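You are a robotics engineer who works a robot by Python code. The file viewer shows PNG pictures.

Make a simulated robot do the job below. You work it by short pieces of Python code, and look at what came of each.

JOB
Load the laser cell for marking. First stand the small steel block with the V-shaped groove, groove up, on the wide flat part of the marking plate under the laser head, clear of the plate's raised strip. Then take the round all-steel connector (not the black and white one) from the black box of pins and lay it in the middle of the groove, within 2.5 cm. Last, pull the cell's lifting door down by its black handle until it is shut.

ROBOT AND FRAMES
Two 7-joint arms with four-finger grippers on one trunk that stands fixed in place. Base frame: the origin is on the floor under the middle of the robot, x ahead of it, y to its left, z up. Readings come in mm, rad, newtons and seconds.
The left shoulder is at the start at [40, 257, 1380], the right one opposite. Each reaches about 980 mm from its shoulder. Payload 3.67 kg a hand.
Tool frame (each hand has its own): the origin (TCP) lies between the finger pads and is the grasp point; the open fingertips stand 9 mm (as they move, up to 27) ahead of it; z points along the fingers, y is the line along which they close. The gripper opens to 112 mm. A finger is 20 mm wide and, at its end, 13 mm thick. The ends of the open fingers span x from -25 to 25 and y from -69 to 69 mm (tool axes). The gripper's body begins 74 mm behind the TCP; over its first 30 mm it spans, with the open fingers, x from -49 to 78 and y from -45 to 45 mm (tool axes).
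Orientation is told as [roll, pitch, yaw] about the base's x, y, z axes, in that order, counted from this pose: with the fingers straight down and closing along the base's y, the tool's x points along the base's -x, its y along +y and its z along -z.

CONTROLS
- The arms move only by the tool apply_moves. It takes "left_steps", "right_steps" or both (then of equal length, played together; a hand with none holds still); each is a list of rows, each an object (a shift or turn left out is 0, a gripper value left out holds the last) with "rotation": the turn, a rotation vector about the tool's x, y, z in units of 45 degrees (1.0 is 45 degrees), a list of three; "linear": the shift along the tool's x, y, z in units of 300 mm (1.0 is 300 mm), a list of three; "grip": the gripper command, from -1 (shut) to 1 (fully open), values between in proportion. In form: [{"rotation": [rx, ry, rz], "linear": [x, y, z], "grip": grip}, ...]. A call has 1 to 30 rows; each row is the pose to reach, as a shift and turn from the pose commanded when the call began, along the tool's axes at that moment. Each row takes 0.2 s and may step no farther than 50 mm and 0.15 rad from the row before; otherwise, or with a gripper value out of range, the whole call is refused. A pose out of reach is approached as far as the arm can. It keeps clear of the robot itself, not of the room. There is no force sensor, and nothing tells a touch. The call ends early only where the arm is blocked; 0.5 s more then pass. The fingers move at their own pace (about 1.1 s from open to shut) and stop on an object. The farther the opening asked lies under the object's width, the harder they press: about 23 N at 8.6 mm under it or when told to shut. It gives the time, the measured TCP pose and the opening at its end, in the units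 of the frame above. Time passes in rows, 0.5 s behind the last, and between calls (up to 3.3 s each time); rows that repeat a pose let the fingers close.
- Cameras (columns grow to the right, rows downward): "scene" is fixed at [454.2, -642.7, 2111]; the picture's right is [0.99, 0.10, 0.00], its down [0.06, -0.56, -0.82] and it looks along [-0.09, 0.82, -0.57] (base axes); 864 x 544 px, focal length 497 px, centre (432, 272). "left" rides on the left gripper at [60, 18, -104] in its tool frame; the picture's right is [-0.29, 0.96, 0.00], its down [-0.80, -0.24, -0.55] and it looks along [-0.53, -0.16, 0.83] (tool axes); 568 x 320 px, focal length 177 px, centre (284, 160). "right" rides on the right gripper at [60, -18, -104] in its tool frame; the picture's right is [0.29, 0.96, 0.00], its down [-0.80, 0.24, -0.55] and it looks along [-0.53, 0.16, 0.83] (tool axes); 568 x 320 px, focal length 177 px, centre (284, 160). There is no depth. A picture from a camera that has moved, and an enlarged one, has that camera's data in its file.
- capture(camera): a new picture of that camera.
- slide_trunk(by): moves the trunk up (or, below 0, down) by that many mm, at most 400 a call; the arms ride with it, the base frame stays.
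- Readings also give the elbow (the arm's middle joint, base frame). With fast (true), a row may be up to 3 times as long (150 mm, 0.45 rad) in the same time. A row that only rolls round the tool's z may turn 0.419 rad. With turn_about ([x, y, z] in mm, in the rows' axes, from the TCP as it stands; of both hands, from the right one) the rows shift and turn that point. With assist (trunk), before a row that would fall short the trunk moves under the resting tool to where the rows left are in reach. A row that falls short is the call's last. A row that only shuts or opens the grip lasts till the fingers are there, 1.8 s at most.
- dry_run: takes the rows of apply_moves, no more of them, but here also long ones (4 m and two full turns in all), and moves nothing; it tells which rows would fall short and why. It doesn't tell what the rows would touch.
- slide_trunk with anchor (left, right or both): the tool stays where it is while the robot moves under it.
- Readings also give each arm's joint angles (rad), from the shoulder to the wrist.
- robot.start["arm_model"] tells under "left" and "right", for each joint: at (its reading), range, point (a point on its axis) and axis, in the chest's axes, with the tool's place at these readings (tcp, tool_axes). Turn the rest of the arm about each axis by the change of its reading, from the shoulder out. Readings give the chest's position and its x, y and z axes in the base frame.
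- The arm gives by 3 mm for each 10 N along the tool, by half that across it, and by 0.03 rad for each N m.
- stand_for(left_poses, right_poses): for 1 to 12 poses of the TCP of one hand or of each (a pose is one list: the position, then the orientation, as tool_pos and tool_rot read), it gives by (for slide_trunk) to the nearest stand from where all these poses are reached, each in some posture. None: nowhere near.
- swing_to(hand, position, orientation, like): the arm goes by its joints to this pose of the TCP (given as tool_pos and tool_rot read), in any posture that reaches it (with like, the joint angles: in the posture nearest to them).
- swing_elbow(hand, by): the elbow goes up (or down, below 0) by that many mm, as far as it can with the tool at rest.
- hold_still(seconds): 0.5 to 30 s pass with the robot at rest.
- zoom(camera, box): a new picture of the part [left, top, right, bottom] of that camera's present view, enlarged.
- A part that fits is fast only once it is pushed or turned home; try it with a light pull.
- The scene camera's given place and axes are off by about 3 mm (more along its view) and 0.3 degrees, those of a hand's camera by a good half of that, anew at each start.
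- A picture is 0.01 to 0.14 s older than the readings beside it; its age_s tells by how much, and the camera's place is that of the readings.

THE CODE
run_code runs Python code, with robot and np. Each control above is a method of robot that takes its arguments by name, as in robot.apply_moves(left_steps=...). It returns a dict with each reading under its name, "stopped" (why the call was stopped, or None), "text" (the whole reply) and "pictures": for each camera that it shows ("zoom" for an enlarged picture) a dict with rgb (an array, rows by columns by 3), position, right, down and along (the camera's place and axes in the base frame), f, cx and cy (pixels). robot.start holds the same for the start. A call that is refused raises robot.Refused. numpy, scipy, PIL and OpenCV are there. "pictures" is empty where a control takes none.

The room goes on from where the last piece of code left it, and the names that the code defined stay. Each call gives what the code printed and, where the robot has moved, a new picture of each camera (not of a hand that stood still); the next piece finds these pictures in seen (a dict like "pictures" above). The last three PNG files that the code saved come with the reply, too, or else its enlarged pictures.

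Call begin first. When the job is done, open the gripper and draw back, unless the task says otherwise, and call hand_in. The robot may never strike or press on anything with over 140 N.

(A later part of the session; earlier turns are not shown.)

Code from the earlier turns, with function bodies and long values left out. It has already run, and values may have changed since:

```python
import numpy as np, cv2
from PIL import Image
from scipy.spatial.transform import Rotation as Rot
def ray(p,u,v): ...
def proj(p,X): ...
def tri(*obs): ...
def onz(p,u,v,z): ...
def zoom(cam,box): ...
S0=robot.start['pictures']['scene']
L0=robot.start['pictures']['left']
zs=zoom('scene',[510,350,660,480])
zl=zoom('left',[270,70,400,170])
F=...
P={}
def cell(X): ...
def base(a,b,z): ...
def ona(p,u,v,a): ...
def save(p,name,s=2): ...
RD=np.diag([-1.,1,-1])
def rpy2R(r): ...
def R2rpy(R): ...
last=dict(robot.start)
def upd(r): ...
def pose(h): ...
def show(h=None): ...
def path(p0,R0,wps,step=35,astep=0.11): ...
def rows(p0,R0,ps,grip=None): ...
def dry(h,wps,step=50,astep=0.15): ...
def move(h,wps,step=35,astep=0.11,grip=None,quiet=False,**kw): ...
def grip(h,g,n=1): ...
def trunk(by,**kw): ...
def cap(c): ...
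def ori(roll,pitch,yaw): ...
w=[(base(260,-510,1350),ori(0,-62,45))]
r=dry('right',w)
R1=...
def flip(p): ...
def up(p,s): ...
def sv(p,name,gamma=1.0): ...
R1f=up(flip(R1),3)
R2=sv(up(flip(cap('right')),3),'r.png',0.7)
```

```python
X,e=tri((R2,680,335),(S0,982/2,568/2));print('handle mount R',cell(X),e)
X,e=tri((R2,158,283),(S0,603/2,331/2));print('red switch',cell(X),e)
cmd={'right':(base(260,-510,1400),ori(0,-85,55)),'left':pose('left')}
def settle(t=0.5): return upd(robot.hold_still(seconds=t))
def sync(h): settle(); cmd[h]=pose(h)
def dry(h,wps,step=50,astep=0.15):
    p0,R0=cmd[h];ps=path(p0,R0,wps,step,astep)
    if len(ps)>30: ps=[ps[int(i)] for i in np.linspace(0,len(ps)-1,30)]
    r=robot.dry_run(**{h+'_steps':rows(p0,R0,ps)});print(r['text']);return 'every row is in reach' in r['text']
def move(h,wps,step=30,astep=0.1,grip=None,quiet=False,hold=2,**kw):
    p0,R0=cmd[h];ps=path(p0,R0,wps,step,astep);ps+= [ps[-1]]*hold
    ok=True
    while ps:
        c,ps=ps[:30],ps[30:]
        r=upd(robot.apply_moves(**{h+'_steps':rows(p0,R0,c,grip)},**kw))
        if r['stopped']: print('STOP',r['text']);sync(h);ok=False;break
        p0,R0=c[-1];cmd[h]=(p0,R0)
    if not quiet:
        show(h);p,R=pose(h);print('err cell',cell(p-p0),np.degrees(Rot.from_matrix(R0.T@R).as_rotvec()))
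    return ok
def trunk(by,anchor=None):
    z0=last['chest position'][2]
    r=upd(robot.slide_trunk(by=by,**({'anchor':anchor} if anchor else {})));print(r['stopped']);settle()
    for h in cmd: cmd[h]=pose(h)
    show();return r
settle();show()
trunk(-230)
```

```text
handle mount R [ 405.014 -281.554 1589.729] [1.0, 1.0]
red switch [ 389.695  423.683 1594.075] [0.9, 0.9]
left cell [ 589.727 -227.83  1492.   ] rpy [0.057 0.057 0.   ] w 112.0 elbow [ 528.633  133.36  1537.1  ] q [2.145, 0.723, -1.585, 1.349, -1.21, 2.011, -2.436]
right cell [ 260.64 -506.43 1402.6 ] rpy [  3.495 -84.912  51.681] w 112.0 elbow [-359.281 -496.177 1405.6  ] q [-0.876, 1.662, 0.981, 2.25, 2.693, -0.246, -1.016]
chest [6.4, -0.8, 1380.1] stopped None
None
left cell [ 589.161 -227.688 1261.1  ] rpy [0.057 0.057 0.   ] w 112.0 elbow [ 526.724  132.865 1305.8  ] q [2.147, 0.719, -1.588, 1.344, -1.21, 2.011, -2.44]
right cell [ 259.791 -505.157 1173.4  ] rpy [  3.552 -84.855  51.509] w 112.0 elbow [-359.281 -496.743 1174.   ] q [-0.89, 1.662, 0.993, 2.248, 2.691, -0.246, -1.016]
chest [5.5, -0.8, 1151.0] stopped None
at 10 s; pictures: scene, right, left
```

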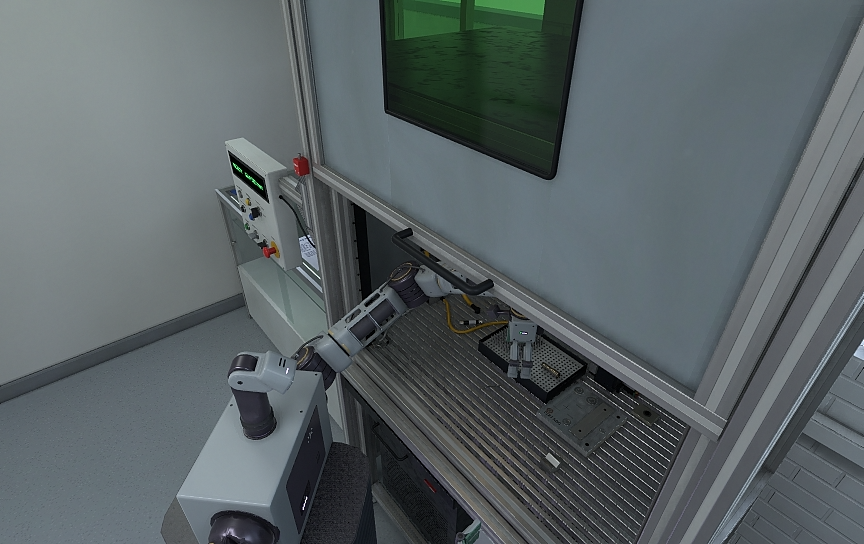

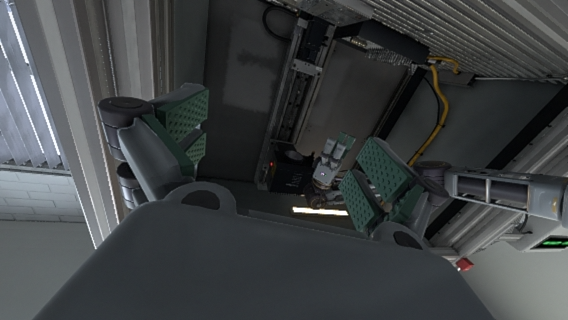

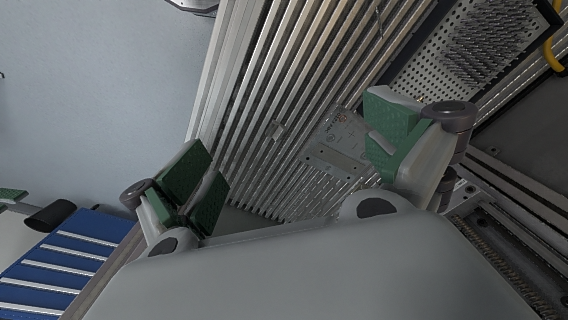

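```python
L0b=cap('left')
w=[(base(625,-320,1100),ori(0,0,-45))]
if dry('left',w):
    move('left',w)
    L1=sv(up(cap('left'),3),'l.png',0.8)
    print(proj(L1,P['blk']))
```

```text
left hand would fall short: row 5, 6 (row 5: joint 6, 7 at its end (1 is at the shoulder); short by 21.0 mm and 0.087 rad; another posture of the arm reaches the last pose; with assist the robot looks for a place from which the rows are in reach)
at 10 s; pictures: scene
```

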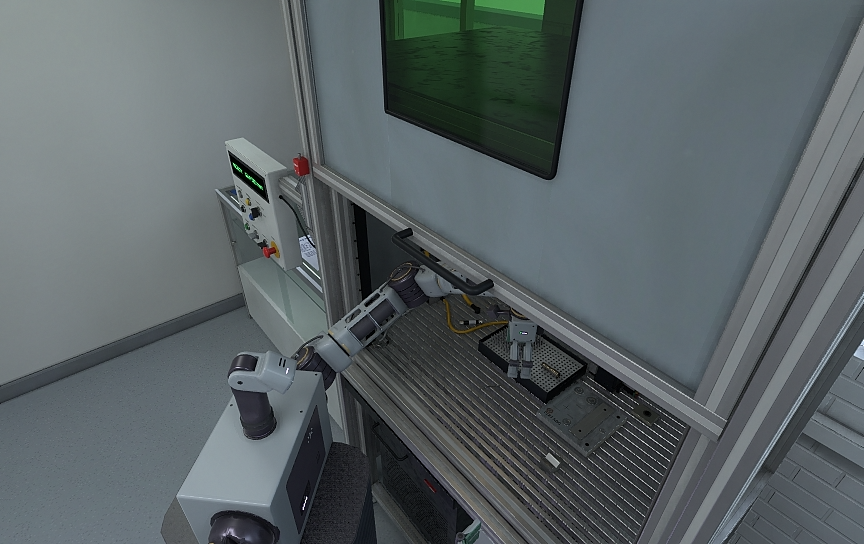

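```python
w=[(base(600,-280,1180),ori(0,0,60)),(base(625,-350,1100),ori(0,0,135))]
if dry('left',w):
    move('left',w,astep=0.13)
    L1=sv(up(cap('left'),3),'l.png',0.8)
    print(proj(L1,P['blk']))
```

```text
every row is in reach
left cell [ 625.082 -349.452 1102.2  ] rpy [  0.057  -0.115 135.103] w 112.0 elbow [ 506.218   37.547 1300.3  ] q [2.091, 0.461, -2.021, 1.127, -1.072, 1.6, -0.215]
chest [4.5, -1.0, 1148.6] stopped None
err cell [0.082 0.548 2.2  ] [-0.057 -0.115 -0.104]
[841.348 284.057]
at 15 s; pictures: scene, left, l.png
```

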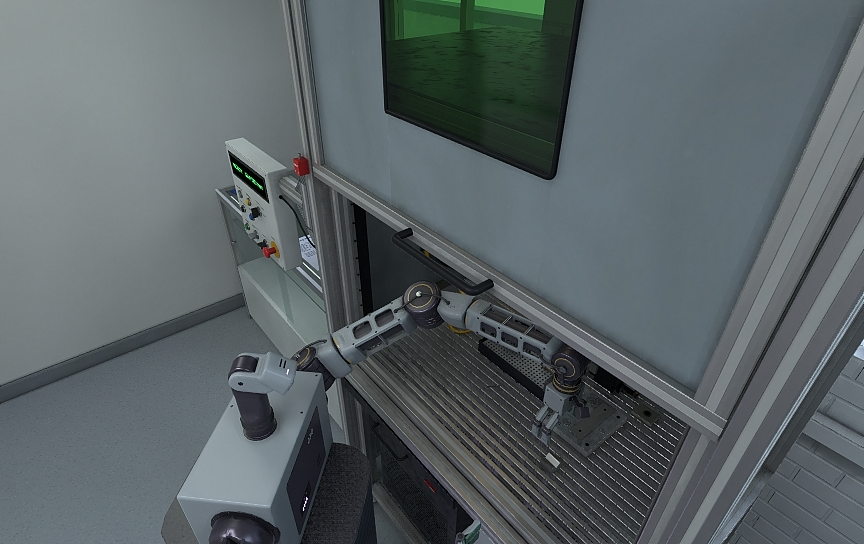

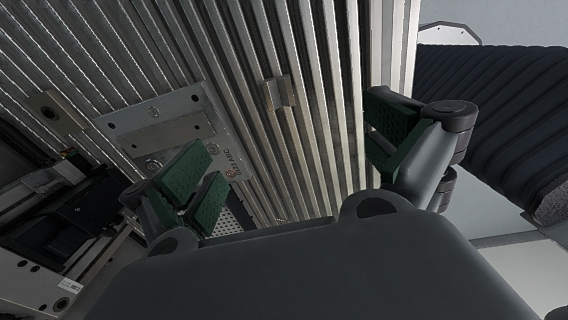

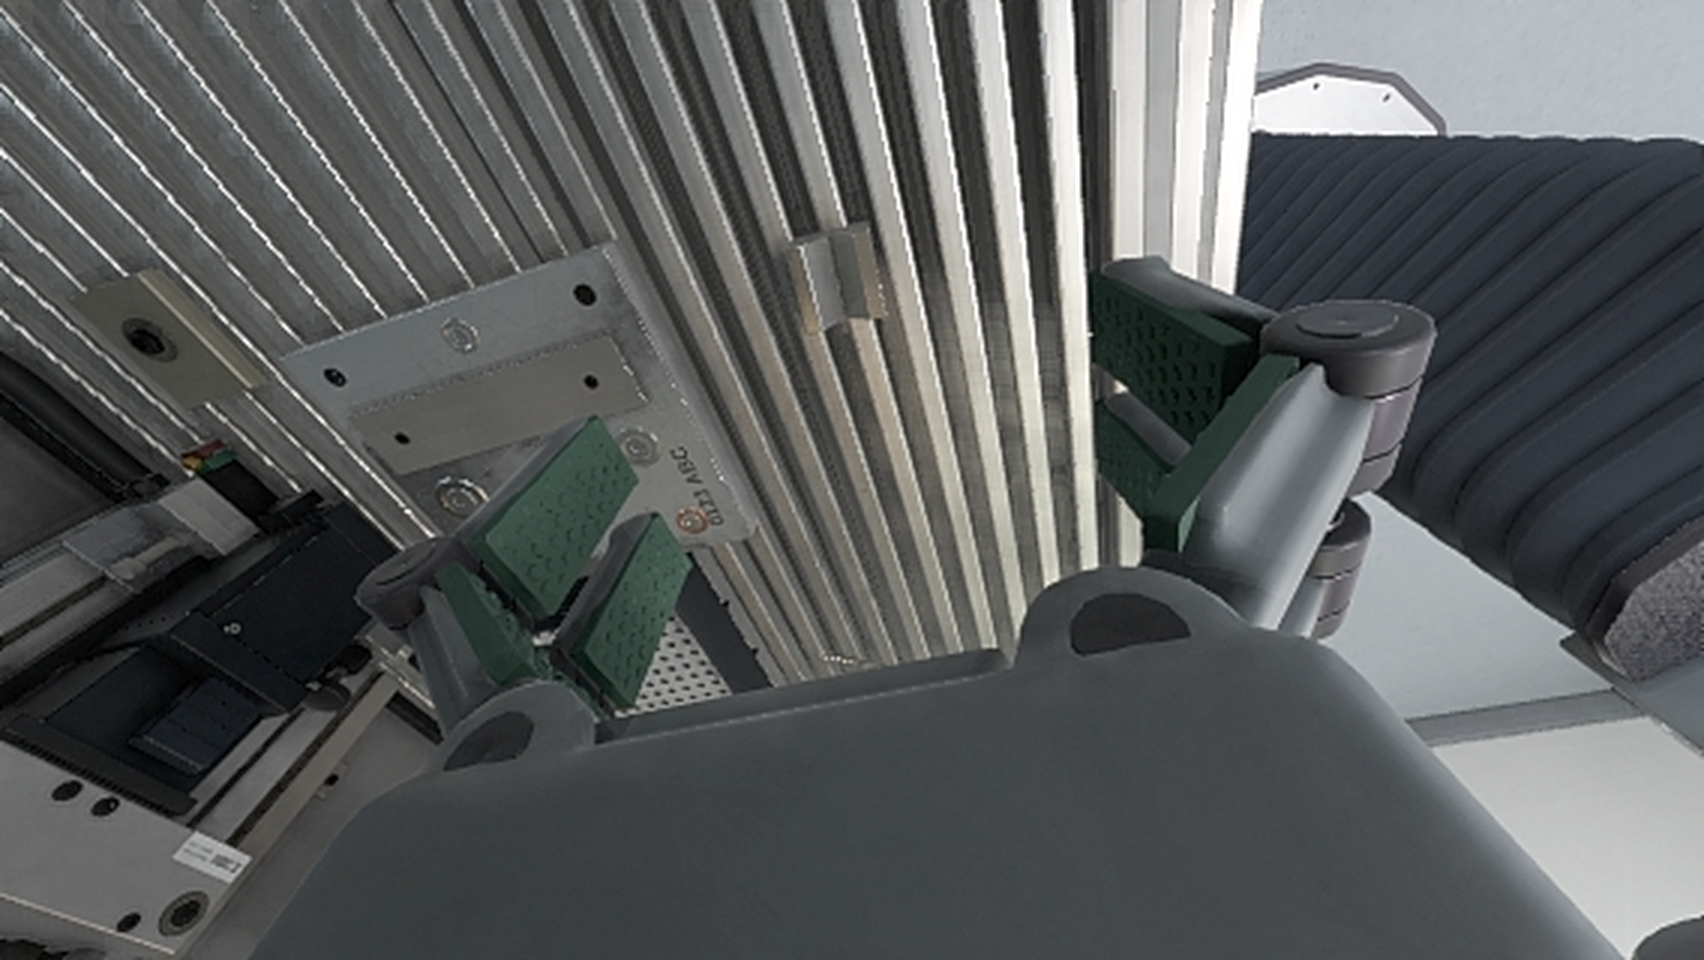

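```python
zb1=sv(up(zoom('left',[235,60,325,125]),2),'z1.png',0.9)
zp1=up(zoom('left',[80,60,280,190]),2)
move('left',[(base(660,-310,1040),ori(0,0,135))])
L2=up(cap('left'),3)
u,v=proj(L2,P['blk'])/3;print(u,v)
zb2=sv(up(zoom('left',[int(u-55),int(v-40),int(u+55),int(v+40)]),2),'z2.png',0.9)
zb3=sv(zoom('scene',[525,440,585,480]),'z3.png',0.7)
```

```text
left cell [ 659.801 -308.511 1043.7  ] rpy [  0.057  -0.115 135.103] w 112.0 elbow [ 531.603   75.378 1274.3  ] q [2.044, 0.588, -2.056, 1.227, -1.136, 1.517, -0.251]
chest [4.5, -1.0, 1148.6] stopped None
err cell [-0.199  1.489  3.7  ] [-0.057 -0.115 -0.104]
301.314058671752 60.962257797339326
at 16 s; pictures: scene, left, z1.png, z2.png, z3.png
```

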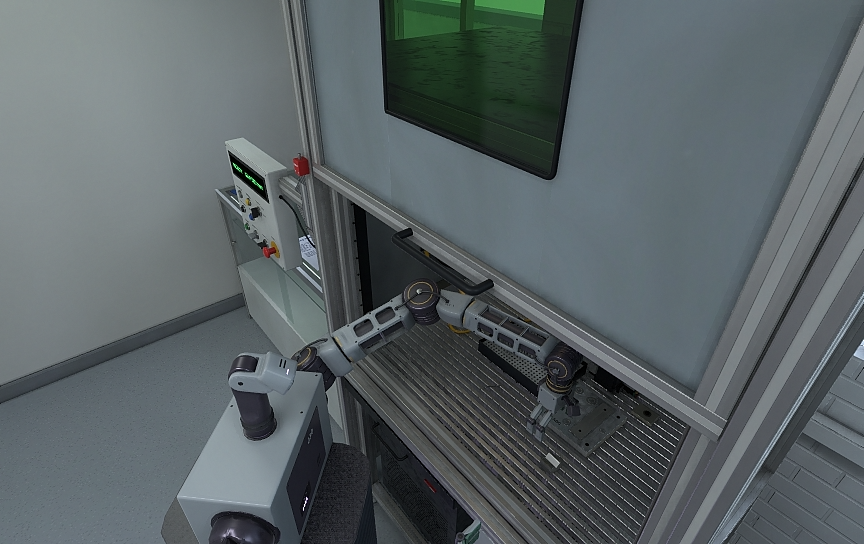

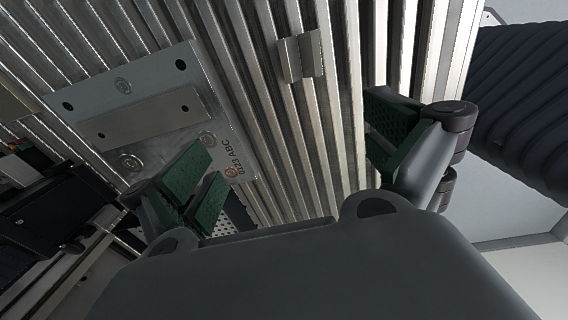

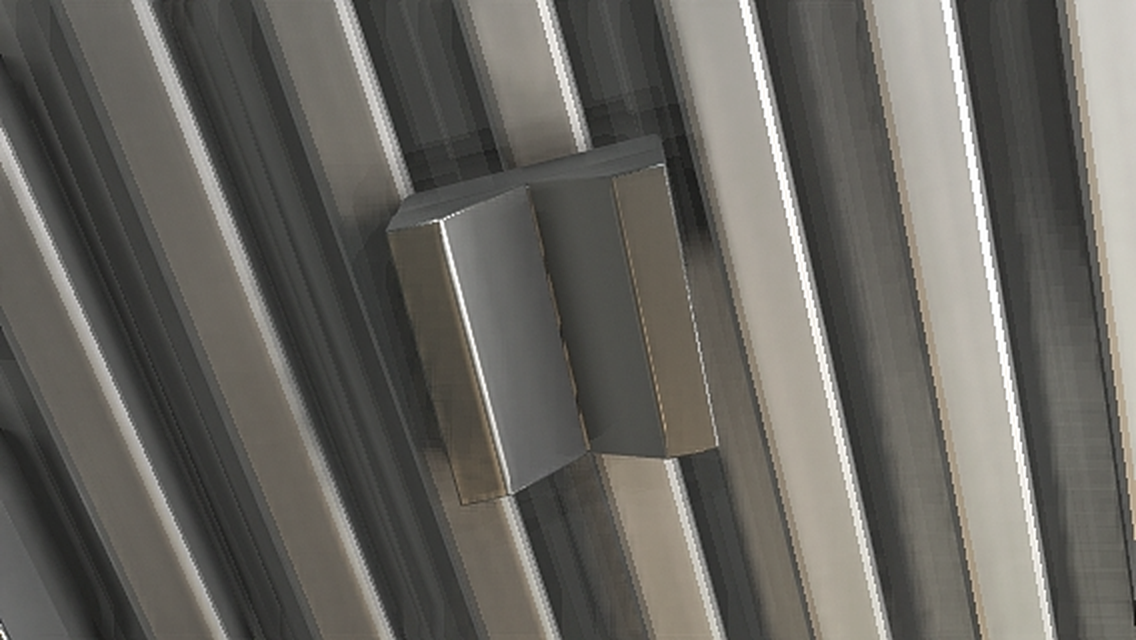

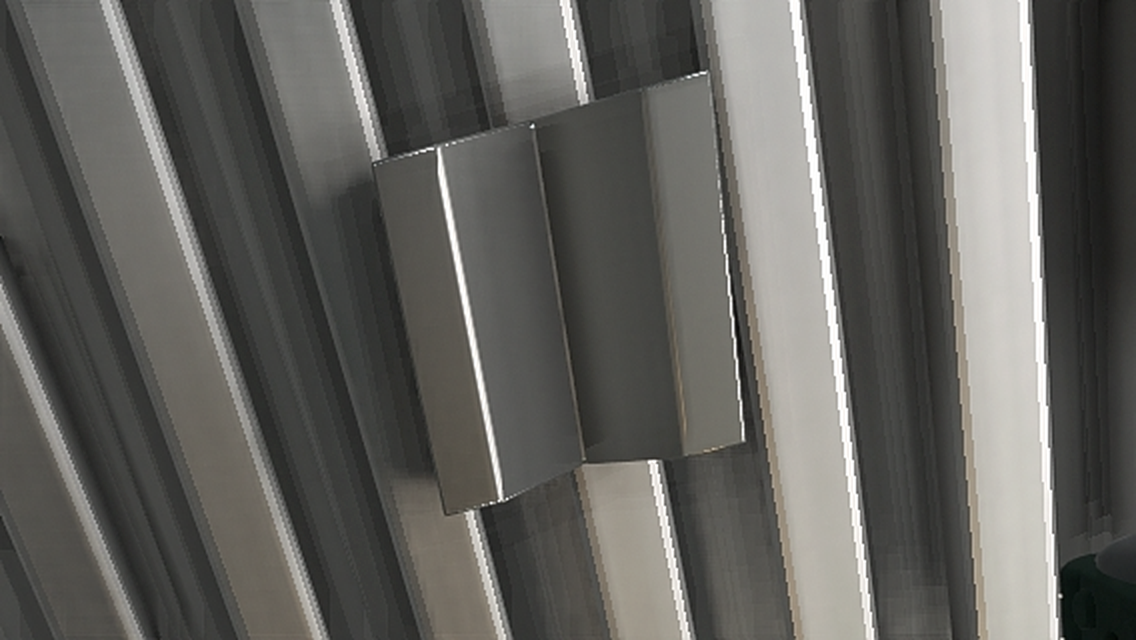

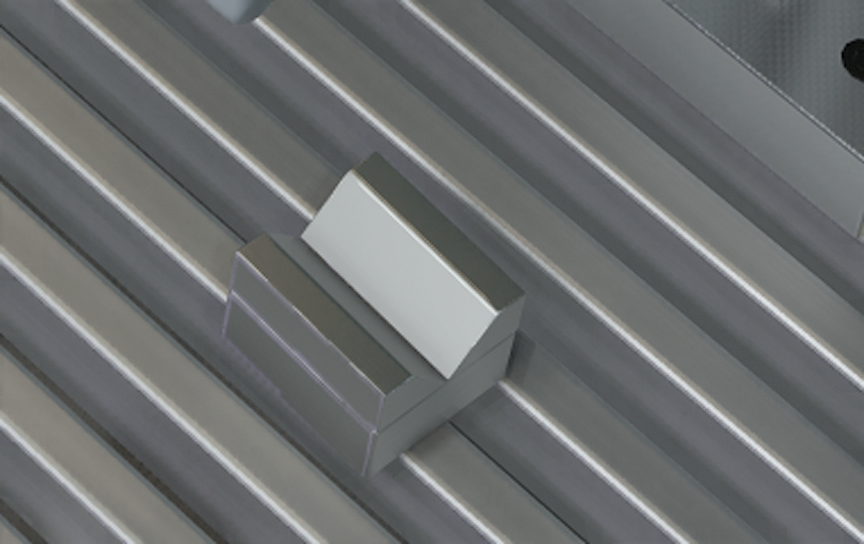

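```python
C={'far-':((388,231),(373,163),(525,294)),'near-':((664,166),(706,71),(385,396)),'near+':((718,446),(745,440),(238,253)),'far+':((461,504),(446,514),(376,151)),'V-':((527,186),(533,125),(447,378)),'V+':((589,449),(583,462),(302,236))}
for k,(a,b,c) in C.items():
    X,e=tri((zb1,*a),(zb2,*b));X2,e2=tri((zb1,*a),(zb2,*b),(zb3,*c));print(k,cell(X),e,cell(X2),e2)
sv(zp1,'z1.png',0.8)
zp2=sv(up(zoom('left',[30,30,270,190]),2),'z2.png',0.8)
```

```text
far- [ 648.956 -372.322  947.041] [0.1, 0.1] [ 648.335 -369.983  941.962] [2.2, 2.5, 4.6]
near- [ 609.963 -369.582  947.784] [0.1, 0.1] [ 608.645 -367.203  941.957] [1.9, 2.5, 4.2]
near+ [ 612.362 -330.799  948.852] [0.0, 0.0] [ 611.271 -326.856  939.709] [1.7, 2.2, 3.4]
far+ [ 651.49  -333.509  949.505] [0.2, 0.2] [ 652.06  -328.931  938.486] [2.1, 2.4, 4.0]
V- [ 629.438 -370.624  935.933] [0.2, 0.2] [ 628.542 -368.324  930.746] [2.2, 2.2, 4.3]
V+ [ 632.07  -331.734  934.594] [0.1, 0.1] [ 631.683 -328.36   928.146] [1.9, 2.1, 3.8]
at 16 s; pictures: z1.png, z2.png
```

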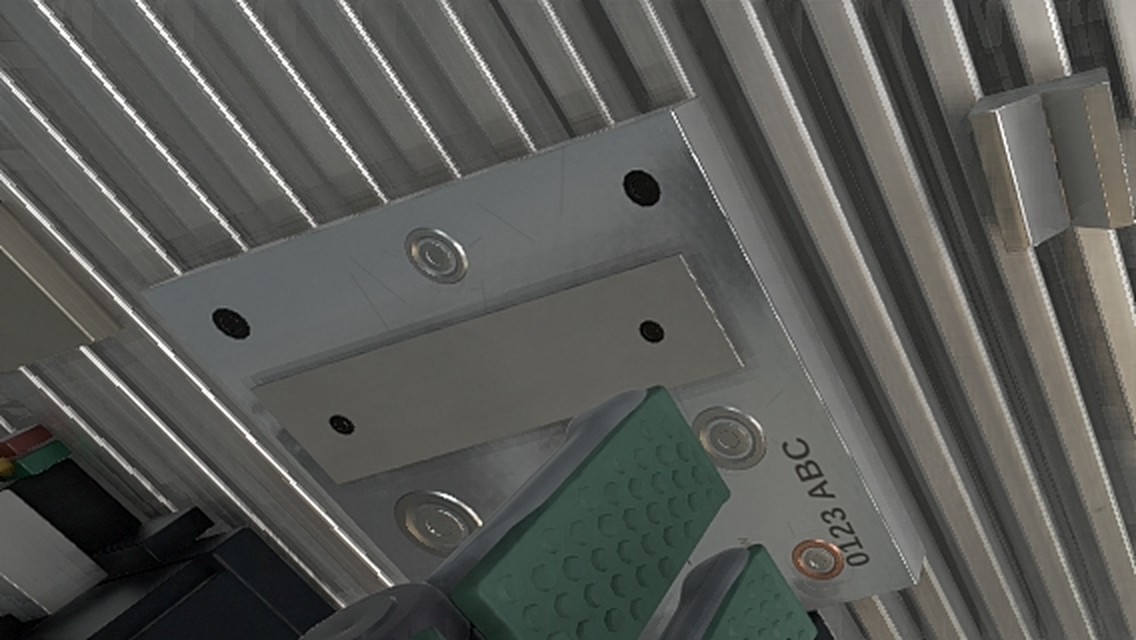

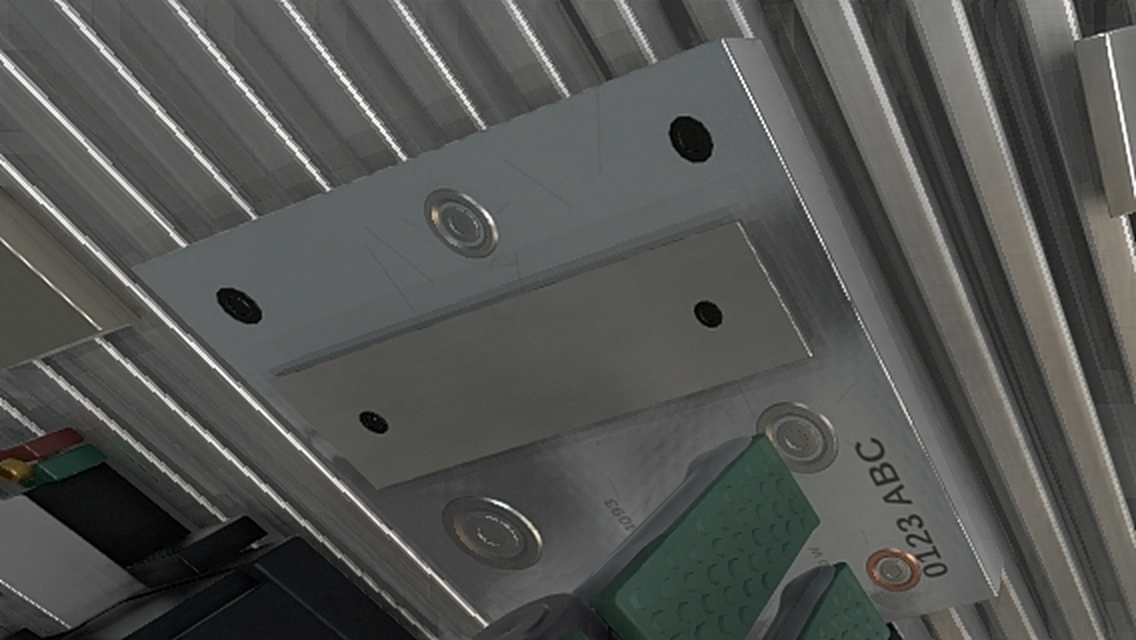

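```python
w=[(base(700,-290,1100),ori(0,0,135)),(base(800,-240,1100),ori(0,0,135))]
if dry('left',w):
    move('left',w)
    L3=sv(up(cap('left'),3),'l.png',0.8)
    zp3=sv(up(zoom('left',[180,0,400,150]),2),'z1.png',0.8)
w=[(base(840,-130,1110),ori(0,0,135))]
if dry('left',w):
    move('left',w)
    L4=up(cap('left'),3)
    zc4=sv(up(zoom('left',[180,30,400,180]),2),'z2.png',0.8)
```

```text
every row is in reach
left cell [ 797.121 -239.073 1101.5  ] rpy [  0.172  -0.115 135.103] w 112.0 elbow [ 529.482   59.538 1267.   ] q [1.997, 0.557, -2.025, 0.742, -1.169, 1.693, -0.656]
chest [4.6, -0.5, 1148.6] stopped None
err cell [-2.879  0.927  1.5  ] [-0.172 -0.114 -0.104]
every row is in reach
left cell [ 839.406 -127.774 1110.2  ] rpy [  0.172  -0.115 135.103] w 112.0 elbow [ 543.412  141.492 1269.8  ] q [2.082, 0.77, -2.073, 0.86, -1.215, 1.707, -0.761]
chest [4.5, 0.4, 1149.9] stopped None
err cell [-0.594  2.226  0.2  ] [-0.172 -0.114 -0.104]
at 20 s; pictures: scene, left, l.png, z1.png, z2.png
```

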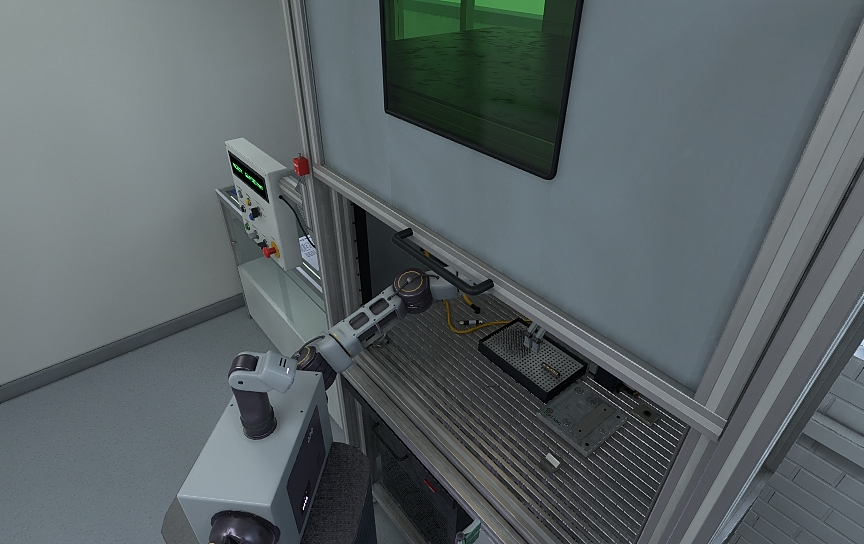

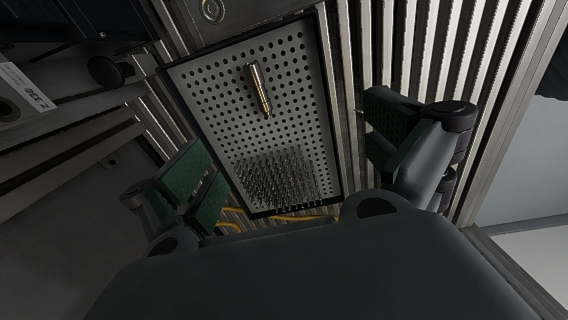

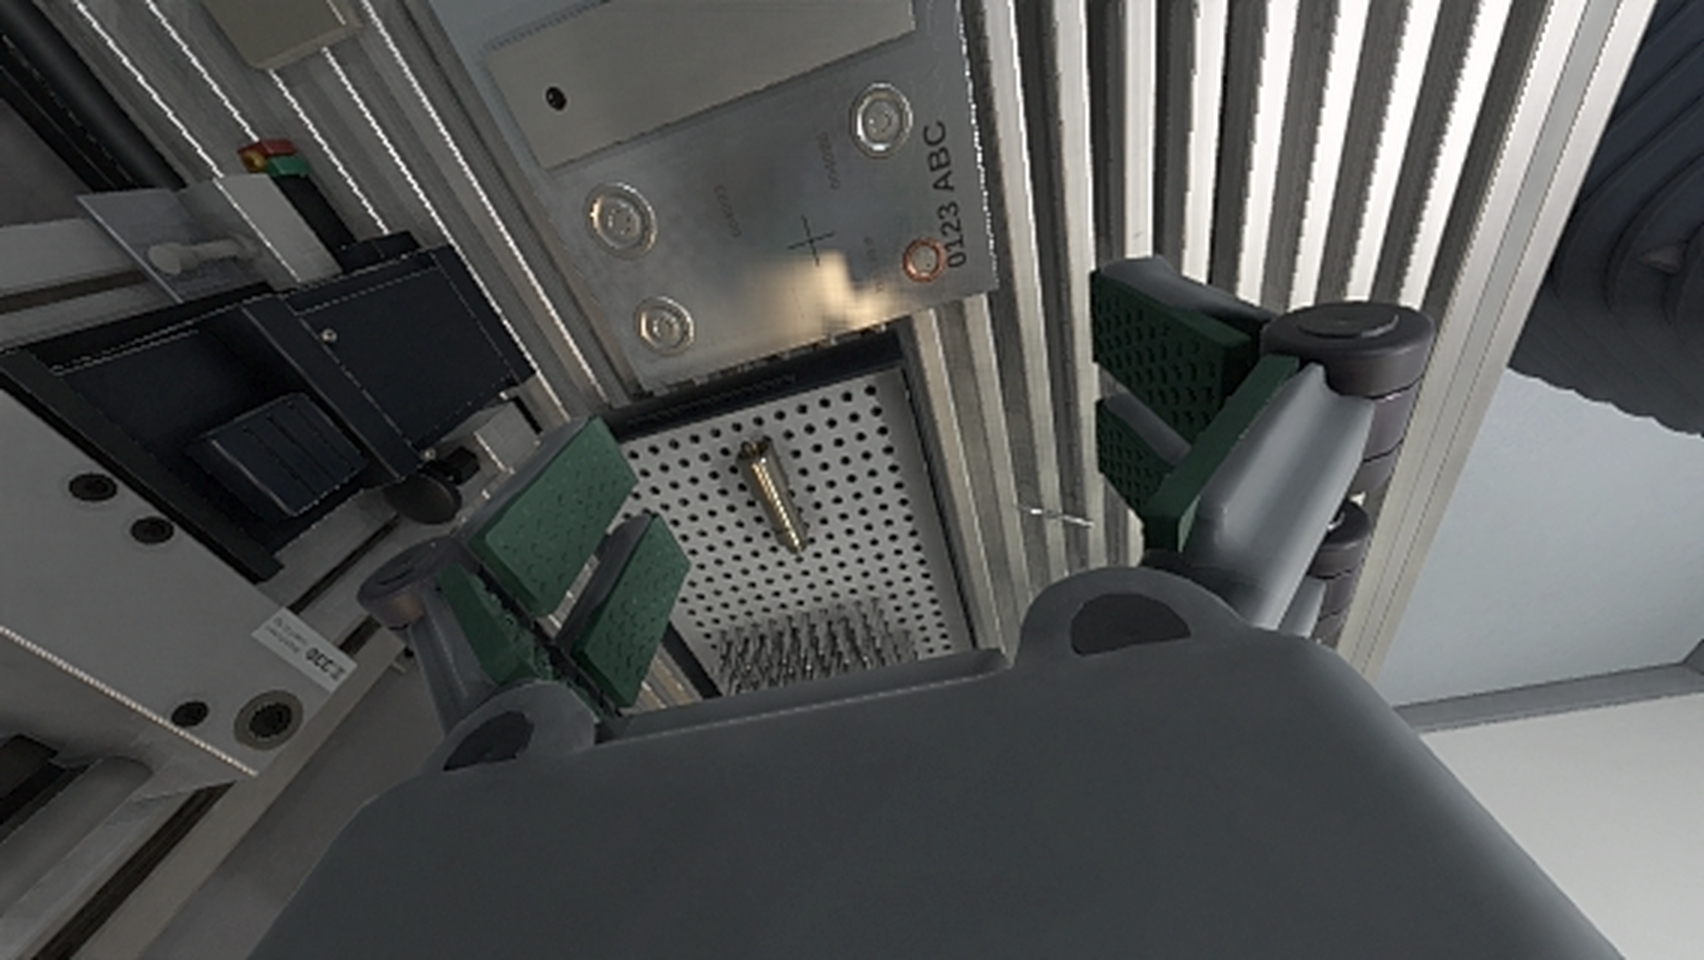

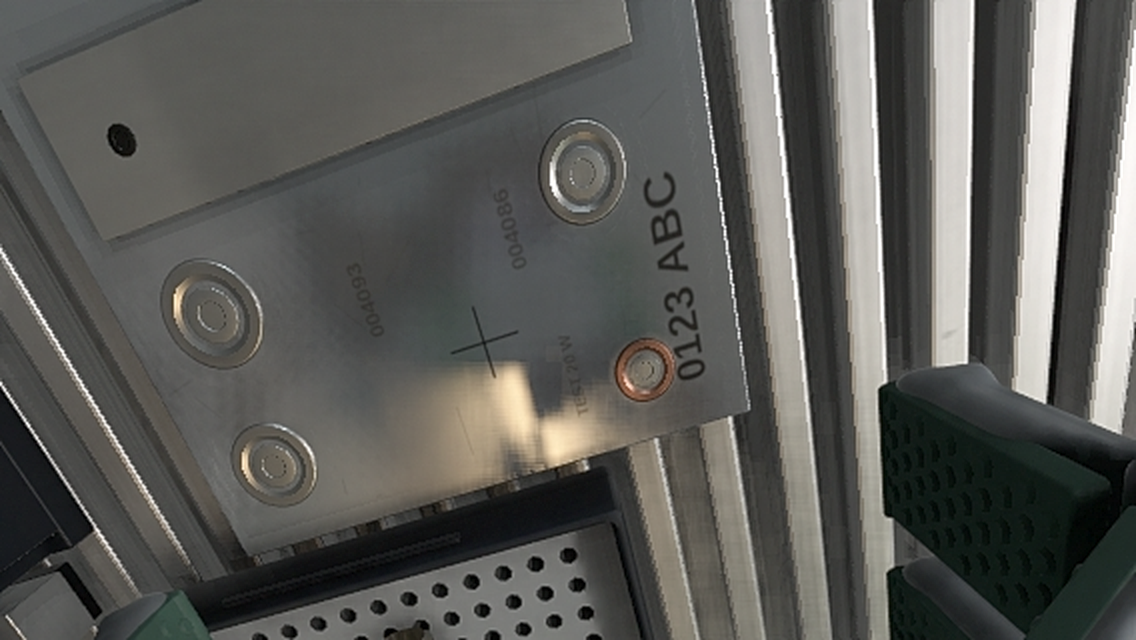

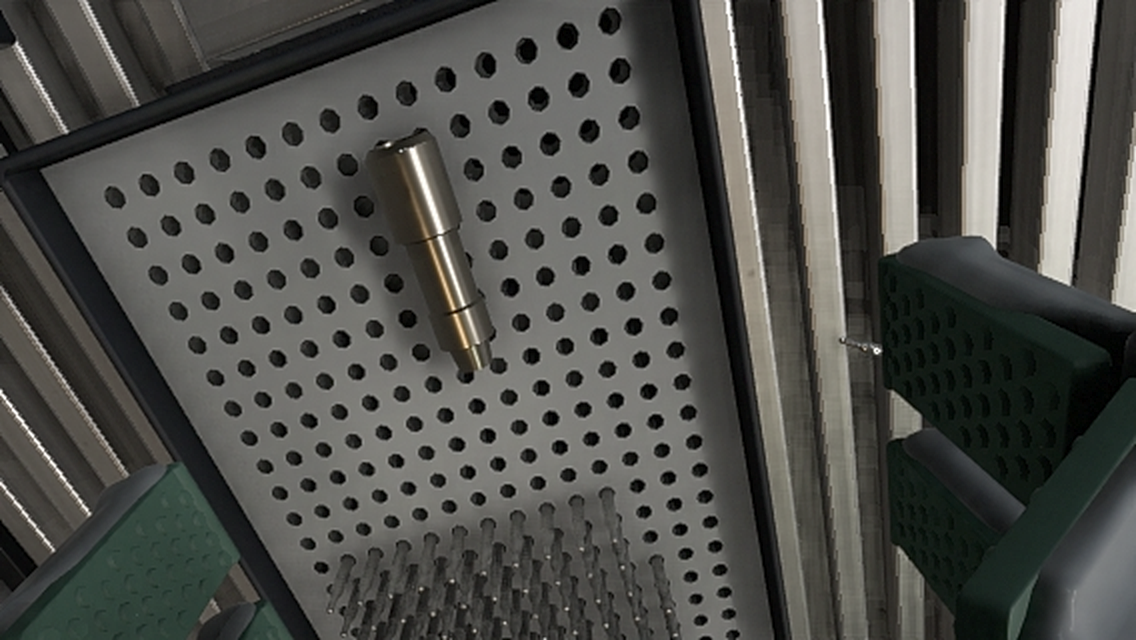

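```python
from scipy.optimize import least_squares
# views: name -> (picture, group id for pose noise, camera type)
obs=[]
def add(name,view,pic,uv): obs.append((name,view,pic,np.array(uv,float)))
for k,(a,b) in F.items():
    if k in('blk','conn_tip','clamp'):continue
    add(k,'S',zs,a);add(k,'L0',zl,b)
for k,(a,b,c) in C.items(): add(k,'L1',zb1,a);add(k,'L2',zb2,b);add(k,'S',zb3,c)
for k,uv in {'h3':(642,188),'h4':(231,324),'b4':(436,255),'h2':(652,331),'h1':(342,424),'b3':(729,437),'red':(818,559),'b2':(438,523),'pc2':(672,107),'pc3':(143,291),'pc1':(916,583),'st1':(683,256),'st2':(744,366),'st3':(336,486),'st4':(253,387)}.items(): add(k,'L1',zp1,uv)
for k,uv in {'h3':(691,139),'h4':(239,305),'b4':(461,223),'h2':(708,314),'h1':(374,422),'b3':(797,437),'red':(893,570),'b2':(492,532),'pc2':(724,39),'pc3':(133,269),'pc1':(997,596),'st1':(739,223),'st2':(812,355),'st3':(378,490),'st4':(273,377)}.items(): add(k,'L2',zp2,uv)
for k,uv in {'h1':(121,140),'b3':(583,171),'red':(645,370),'b2':(212,313),'b1':(274,464),'cross':(485,342),'pc1':(749,411),'st2':(633,41),'st3':(109,241),'st4':(20,76)}.items(): add(k,'L3',zp3,uv)
add('hole1','L3',zp3,(569,555));add('hole1','L4',zc4,(610,20))
add('hole2','L3',L3,(632,455)) if False else None
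add('b1','L4',L4,(212*3,9.5*3))
def BA(obs,verbose=True):
    names=sorted({o[0] for o in obs if sum(q[0]==o[0] for q in obs)>1});views=sorted({o[1] for o in obs})
    O=[o for o in obs if o[0] in names]
    X0=np.array([tri(*[(o[2],*o[3]) for o in O if o[0]==n])[0] for n in names])
    nv=len(views)
    def cam(p,view,x):
        Rm=np.stack([p['right'],p['down'],p['along']],1).astype(float);pos=np.array(p['position'],float)
        sg=1 if True else 1
        if view[0]=='S': m=x[0:6]
        else: m=x[6:12]
        vv=x[12+6*views.index(view):18+6*views.index(view)] if view in views else np.zeros(6)
        Rn=Rm@Rot.from_rotvec((m[3:]+vv[3:])/1000).as_matrix()
        q=dict(p);q['position']=pos+Rm@m[:3]+vv[:3];q['right'],q['down'],q['along']=Rn.T;return q
    def res(x):
        X=x[12+6*nv:].reshape(-1,3);r=[];cache={}
        for n,v,p,uv in O:
            if id(p) not in cache: cache[id(p)]=cam(p,v,x)
            r+=list((proj(cache[id(p)],X[names.index(n)])-uv)/(1.5 if p['f']<3000 else 3))
        r+=list(x[0:3]/4)+list(x[3:6]/5)+list(x[6:9]/1.5)+list(x[9:12]/3)
        for i,v in enumerate(views):
            s=x[12+6*i:18+6*i];r+=list(s[:3]/(1.2 if v!='S' else .01))+list(s[3:]/(2 if v!='S' else .01))
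        return np.array(r)
    s=least_squares(res,np.r_[np.zeros(12+6*nv),X0.ravel()],loss='soft_l1',x_scale=1.0)
    x=s.x;X=dict(zip(names,x[12+6*nv:].reshape(-1,3)))
    if verbose:
        print('rms',np.sqrt(np.mean(s.fun**2)),'scene',x[:6],'hand',x[6:12])
        for i,v in enumerate(views):print(v,x[12+6*i:18+6*i])
        for n in names:print(n,cell(X[n]))
    return X,(lambda p,v:cam(p,v,x))
XB,fix=BA(obs)
```

```text
rms 0.4380819555050075 scene [-0.413 -0.662 -1.044  0.495  6.013 -0.212] hand [-0.626 -0.421 -0.082  0.44   0.967 -1.302]
L0 [-0.226 -0.042 -0.023  0.281 -0.215 -0.169]
L1 [ 0.141  0.454 -0.558 -0.366  0.487  0.037]
L2 [ 0.087  0.412  0.201 -0.029  0.011 -0.436]
L3 [-0.469 -0.811  0.303  0.106  0.388  0.121]
L4 [ 0.503 -0.055 -0.063  0.2   -0.245 -0.095]
S [-0. -0.  0.  0.  0. -0.]
V+ [ 632.767 -332.38   935.55 ]
V- [ 630.179 -371.019  935.669]
b1 [ 894.823 -245.528  942.234]
b2 [ 891.203 -294.612  941.327]
b3 [ 768.738 -297.154  941.471]
b4 [ 822.481 -381.177  941.857]
cross [ 810.995 -261.904  941.093]
far+ [ 652.314 -333.456  947.514]
far- [ 649.715 -372.681  946.677]
h1 [ 891.387 -341.003  944.451]
h2 [ 770.01  -341.053  945.827]
h3 [ 750.414 -380.915  941.998]
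h4 [ 899.484 -381.152  943.108]
hole1 [ 802.626 -192.014  963.443]
near+ [ 612.941 -330.998  947.485]
near- [ 610.681 -370.048  947.224]
pc1 [ 731.659 -215.627  940.283]
pc2 [ 731.254 -397.523  939.709]
pc3 [ 918.793 -397.59   942.341]
red [ 763.007 -238.753  941.356]
st1 [ 747.754 -359.949  945.954]
st2 [ 748.797 -321.12   943.943]
st3 [ 908.685 -320.888  946.43 ]
st4 [ 909.985 -361.289  943.397]
at 20 s; pictures: none, as the robot has not moved
```

```python
print('block bottom scene',cell(ona(fix(zb3,'S'),367,476,610.7)),cell(ona(fix(zb3,'S'),385,396,610.7)))
print('block bottom L1',[cell(onz(fix(zb1,'L1'),u,v,z)) for z in(918,922) for u,v in[(660,134),(412,194)]])
move('left',[(base(760,-240,1100),ori(0,0,135)),(base(631.4,-351.8,1060),ori(0,0,131.3))])
def g(w): return w/56-1
ims={}
for w in(60,40,17):
    grip('left',g(w),3)
    ims[w]=sv(up(zoom('left',[200,80,400,220]),2),f'z{w}.png',0.7)
```

```text
block bottom scene [ 610.7   -370.016  920.812] [ 610.7   -369.899  946.728]
block bottom L1 [array([ 610.283, -369.763,  918.   ]), array([ 648.898, -372.515,  918.   ]), array([ 610.25 , -370.314,  922.   ]), array([ 648.331, -373.028,  922.   ])]
left cell [ 629.679 -348.533 1061.1  ] rpy [ -0.057  -0.057 131.379] w 112.0 elbow [ 519.936   38.679 1283.6  ] q [2.019, 0.49, -1.991, 1.166, -1.136, 1.553, -0.26]
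chest [5.4, -0.3, 1151.3] stopped None
err cell [-1.721  3.267  1.1  ] [ 0.057 -0.057 -0.079]
left width 59.9 None
left width 39.4 None
left width 16.9 None
at 27 s; pictures: scene, left, z60.png, z40.png, z17.png
```

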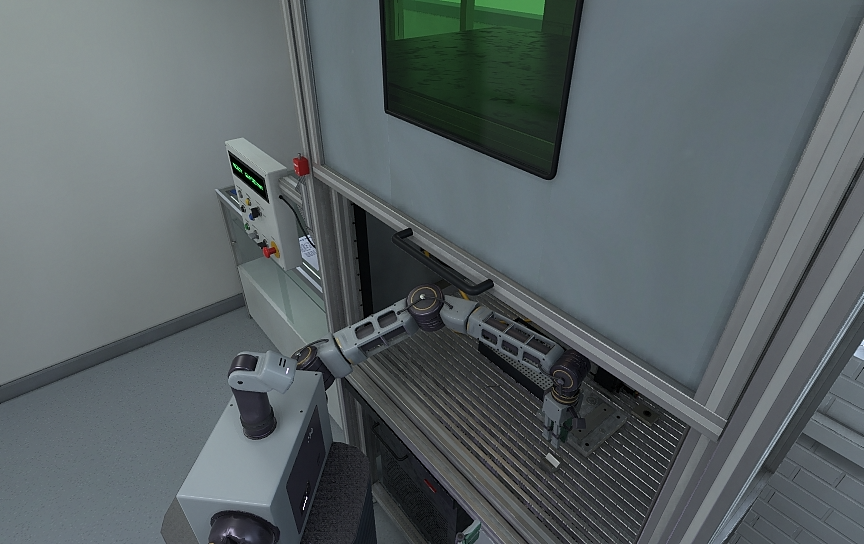

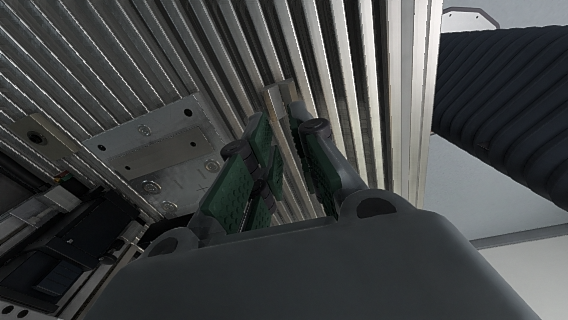

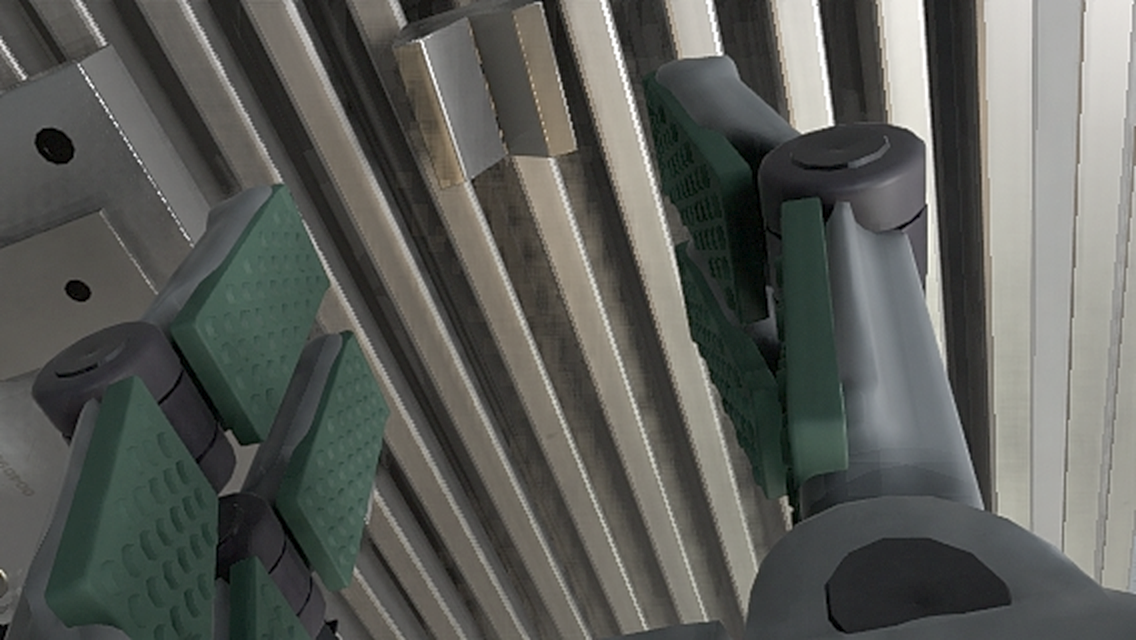

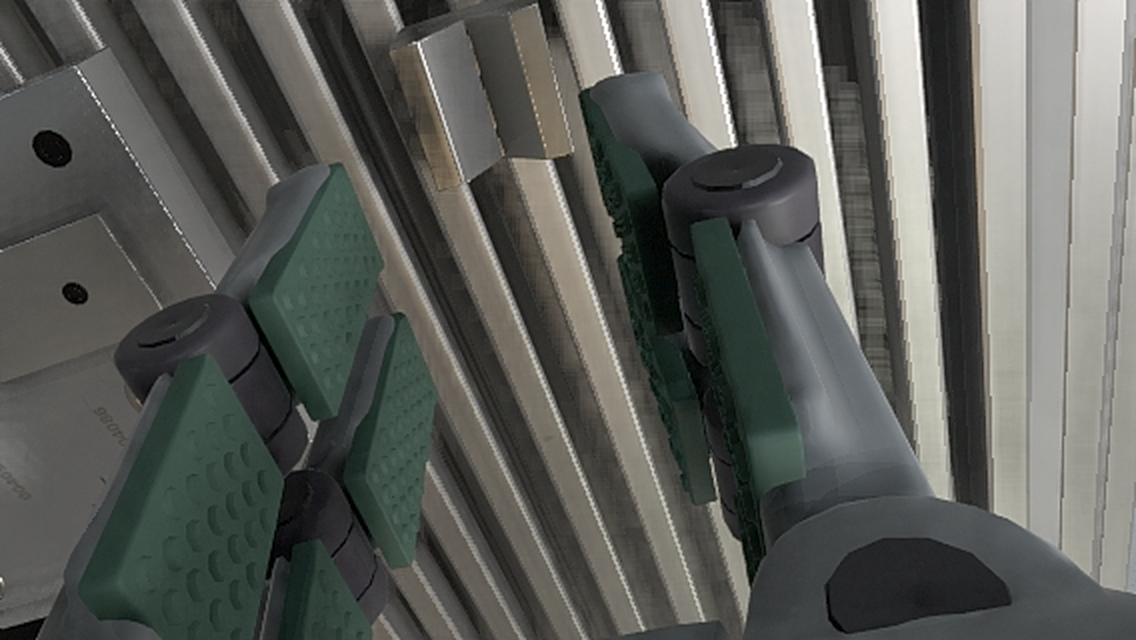

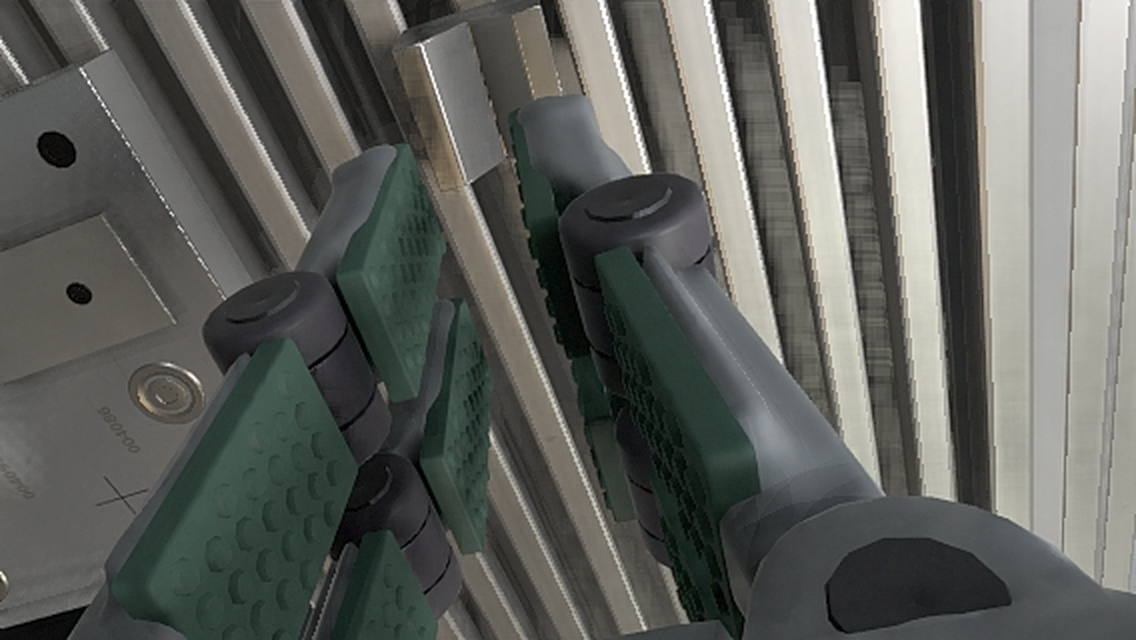

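```python
p0,R0_=np.array(robot.start['left_tool_pos']),rpy2R(robot.start['left_tool_rot'])
TC={k:R0_.T@np.array(L0[k]) for k in('right','down','along')};TC['position']=np.array([60.,18,-104])
def toolcam(p): q=dict(p);q.update(TC);return q
def onplane(p,u,v,ax,val):
    o,d=ray(p,u,v);return o+d*(val-o[ax])/d[ax]
for w,pts in {60:[(283,186),(646,78),(390,412)],40:[(342,165),(581,92),(438,397)],17:[(408,146),(510,113),(492,378)]}.items():
    q=toolcam(ims[w])
    print(w,onplane(q,*pts[0],0,24.5),onplane(q,*pts[1],0,24.5),onplane(q,*pts[2],0,-24.5),'| by y',onplane(q,*pts[0],1,-w/2),onplane(q,*pts[2],1,-w/2))
q=toolcam(L1);print(onplane(q,600,418,0,24.5),onplane(q,1090,272,0,24.5),onplane(q,692,563,0,-24.5))
grip('left',g(64),2);show('left')
```

```text
60 [ 24.5   -27.601  18.212] [24.5   30.531 17.833] [-24.5   -28.523  21.57 ] | by y [ 22.632 -30.     24.641] [-27.183 -30.     25.557]
40 [ 24.5   -17.828  19.944] [24.5   21.011 20.554] [-24.5   -18.745  22.65 ] | by y [ 22.347 -20.     27.46 ] [-27.386 -20.     26.976]
17 [24.5   -6.69  19.516] [24.5    9.843 20.731] [-24.5    -7.843  24.577] | by y [21.898 -8.5   28.57 ] [-26.647  -8.5    27.844]
[ 24.5   -51.215   1.958] [24.5   55.449  3.565] [-24.5   -54.116   6.806]
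left width 63.8 None
left cell [ 629.608 -349.169 1060.1  ] rpy [  0.172  -0.057 131.379] w 63.8 elbow [ 516.188   41.295 1282.6  ] q [2.025, 0.49, -2.005, 1.166, -1.124, 1.545, -0.265]
chest [5.6, -2.9, 1151.9] stopped None
at 28 s; pictures: scene, left
```

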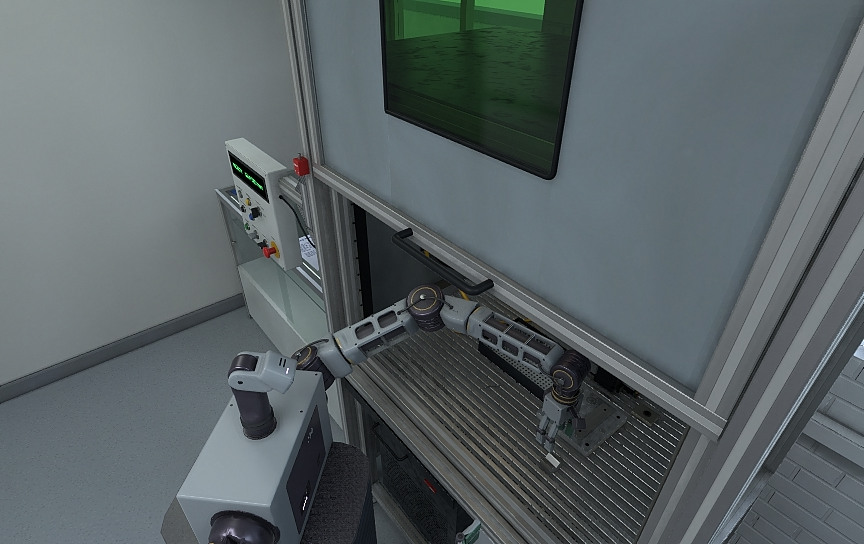

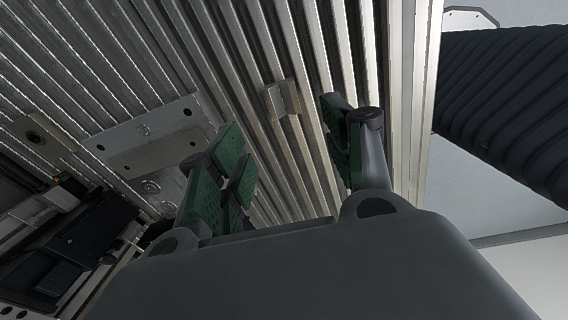

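```python
move('left',[(base(632,-353,985),None)],step=20)
def overlay(p,pts,name,gamma=0.8):
    a=((p['rgb'].astype(float)/255)**gamma*255).astype(np.uint8).copy()
    for X in pts:
        u,v=proj(p,X);cv2.circle(a,(int(round(u)),int(round(v))),3,(255,0,0),-1)
    Image.fromarray(a).save(name);return p
z=up(zoom('left',[200,60,400,200]),2)
zb5=overlay(z,[XB[k] for k in C],'z1.png')
p,R=pose('left');print([R.T@(XB[k]-p) for k in C])
zs5=sv(zoom('scene',[510,410,610,490]),'z2.png',0.7)
```

```text
left cell [ 632.012 -348.886  986.2  ] rpy [  0.286  -0.057 131.379] w 63.8 elbow [ 529.764   40.164 1251.2  ] q [1.932, 0.51, -2.028, 1.215, -1.178, 1.435, -0.243]
chest [5.5, -2.8, 1151.9] stopped None
err cell [0.012 4.114 1.2  ] [-0.287 -0.057 -0.079]
[array([ 22.669, -19.368,  39.404]), array([22.505, 19.757, 39.053]), array([-16.61 ,  19.969,  38.832]), array([-16.643, -19.48 ,  38.606]), array([22.255,  0.179, 50.51 ]), array([-16.471,   0.036,  50.668])]
at 30 s; pictures: scene, left, z1.png, z2.png
```

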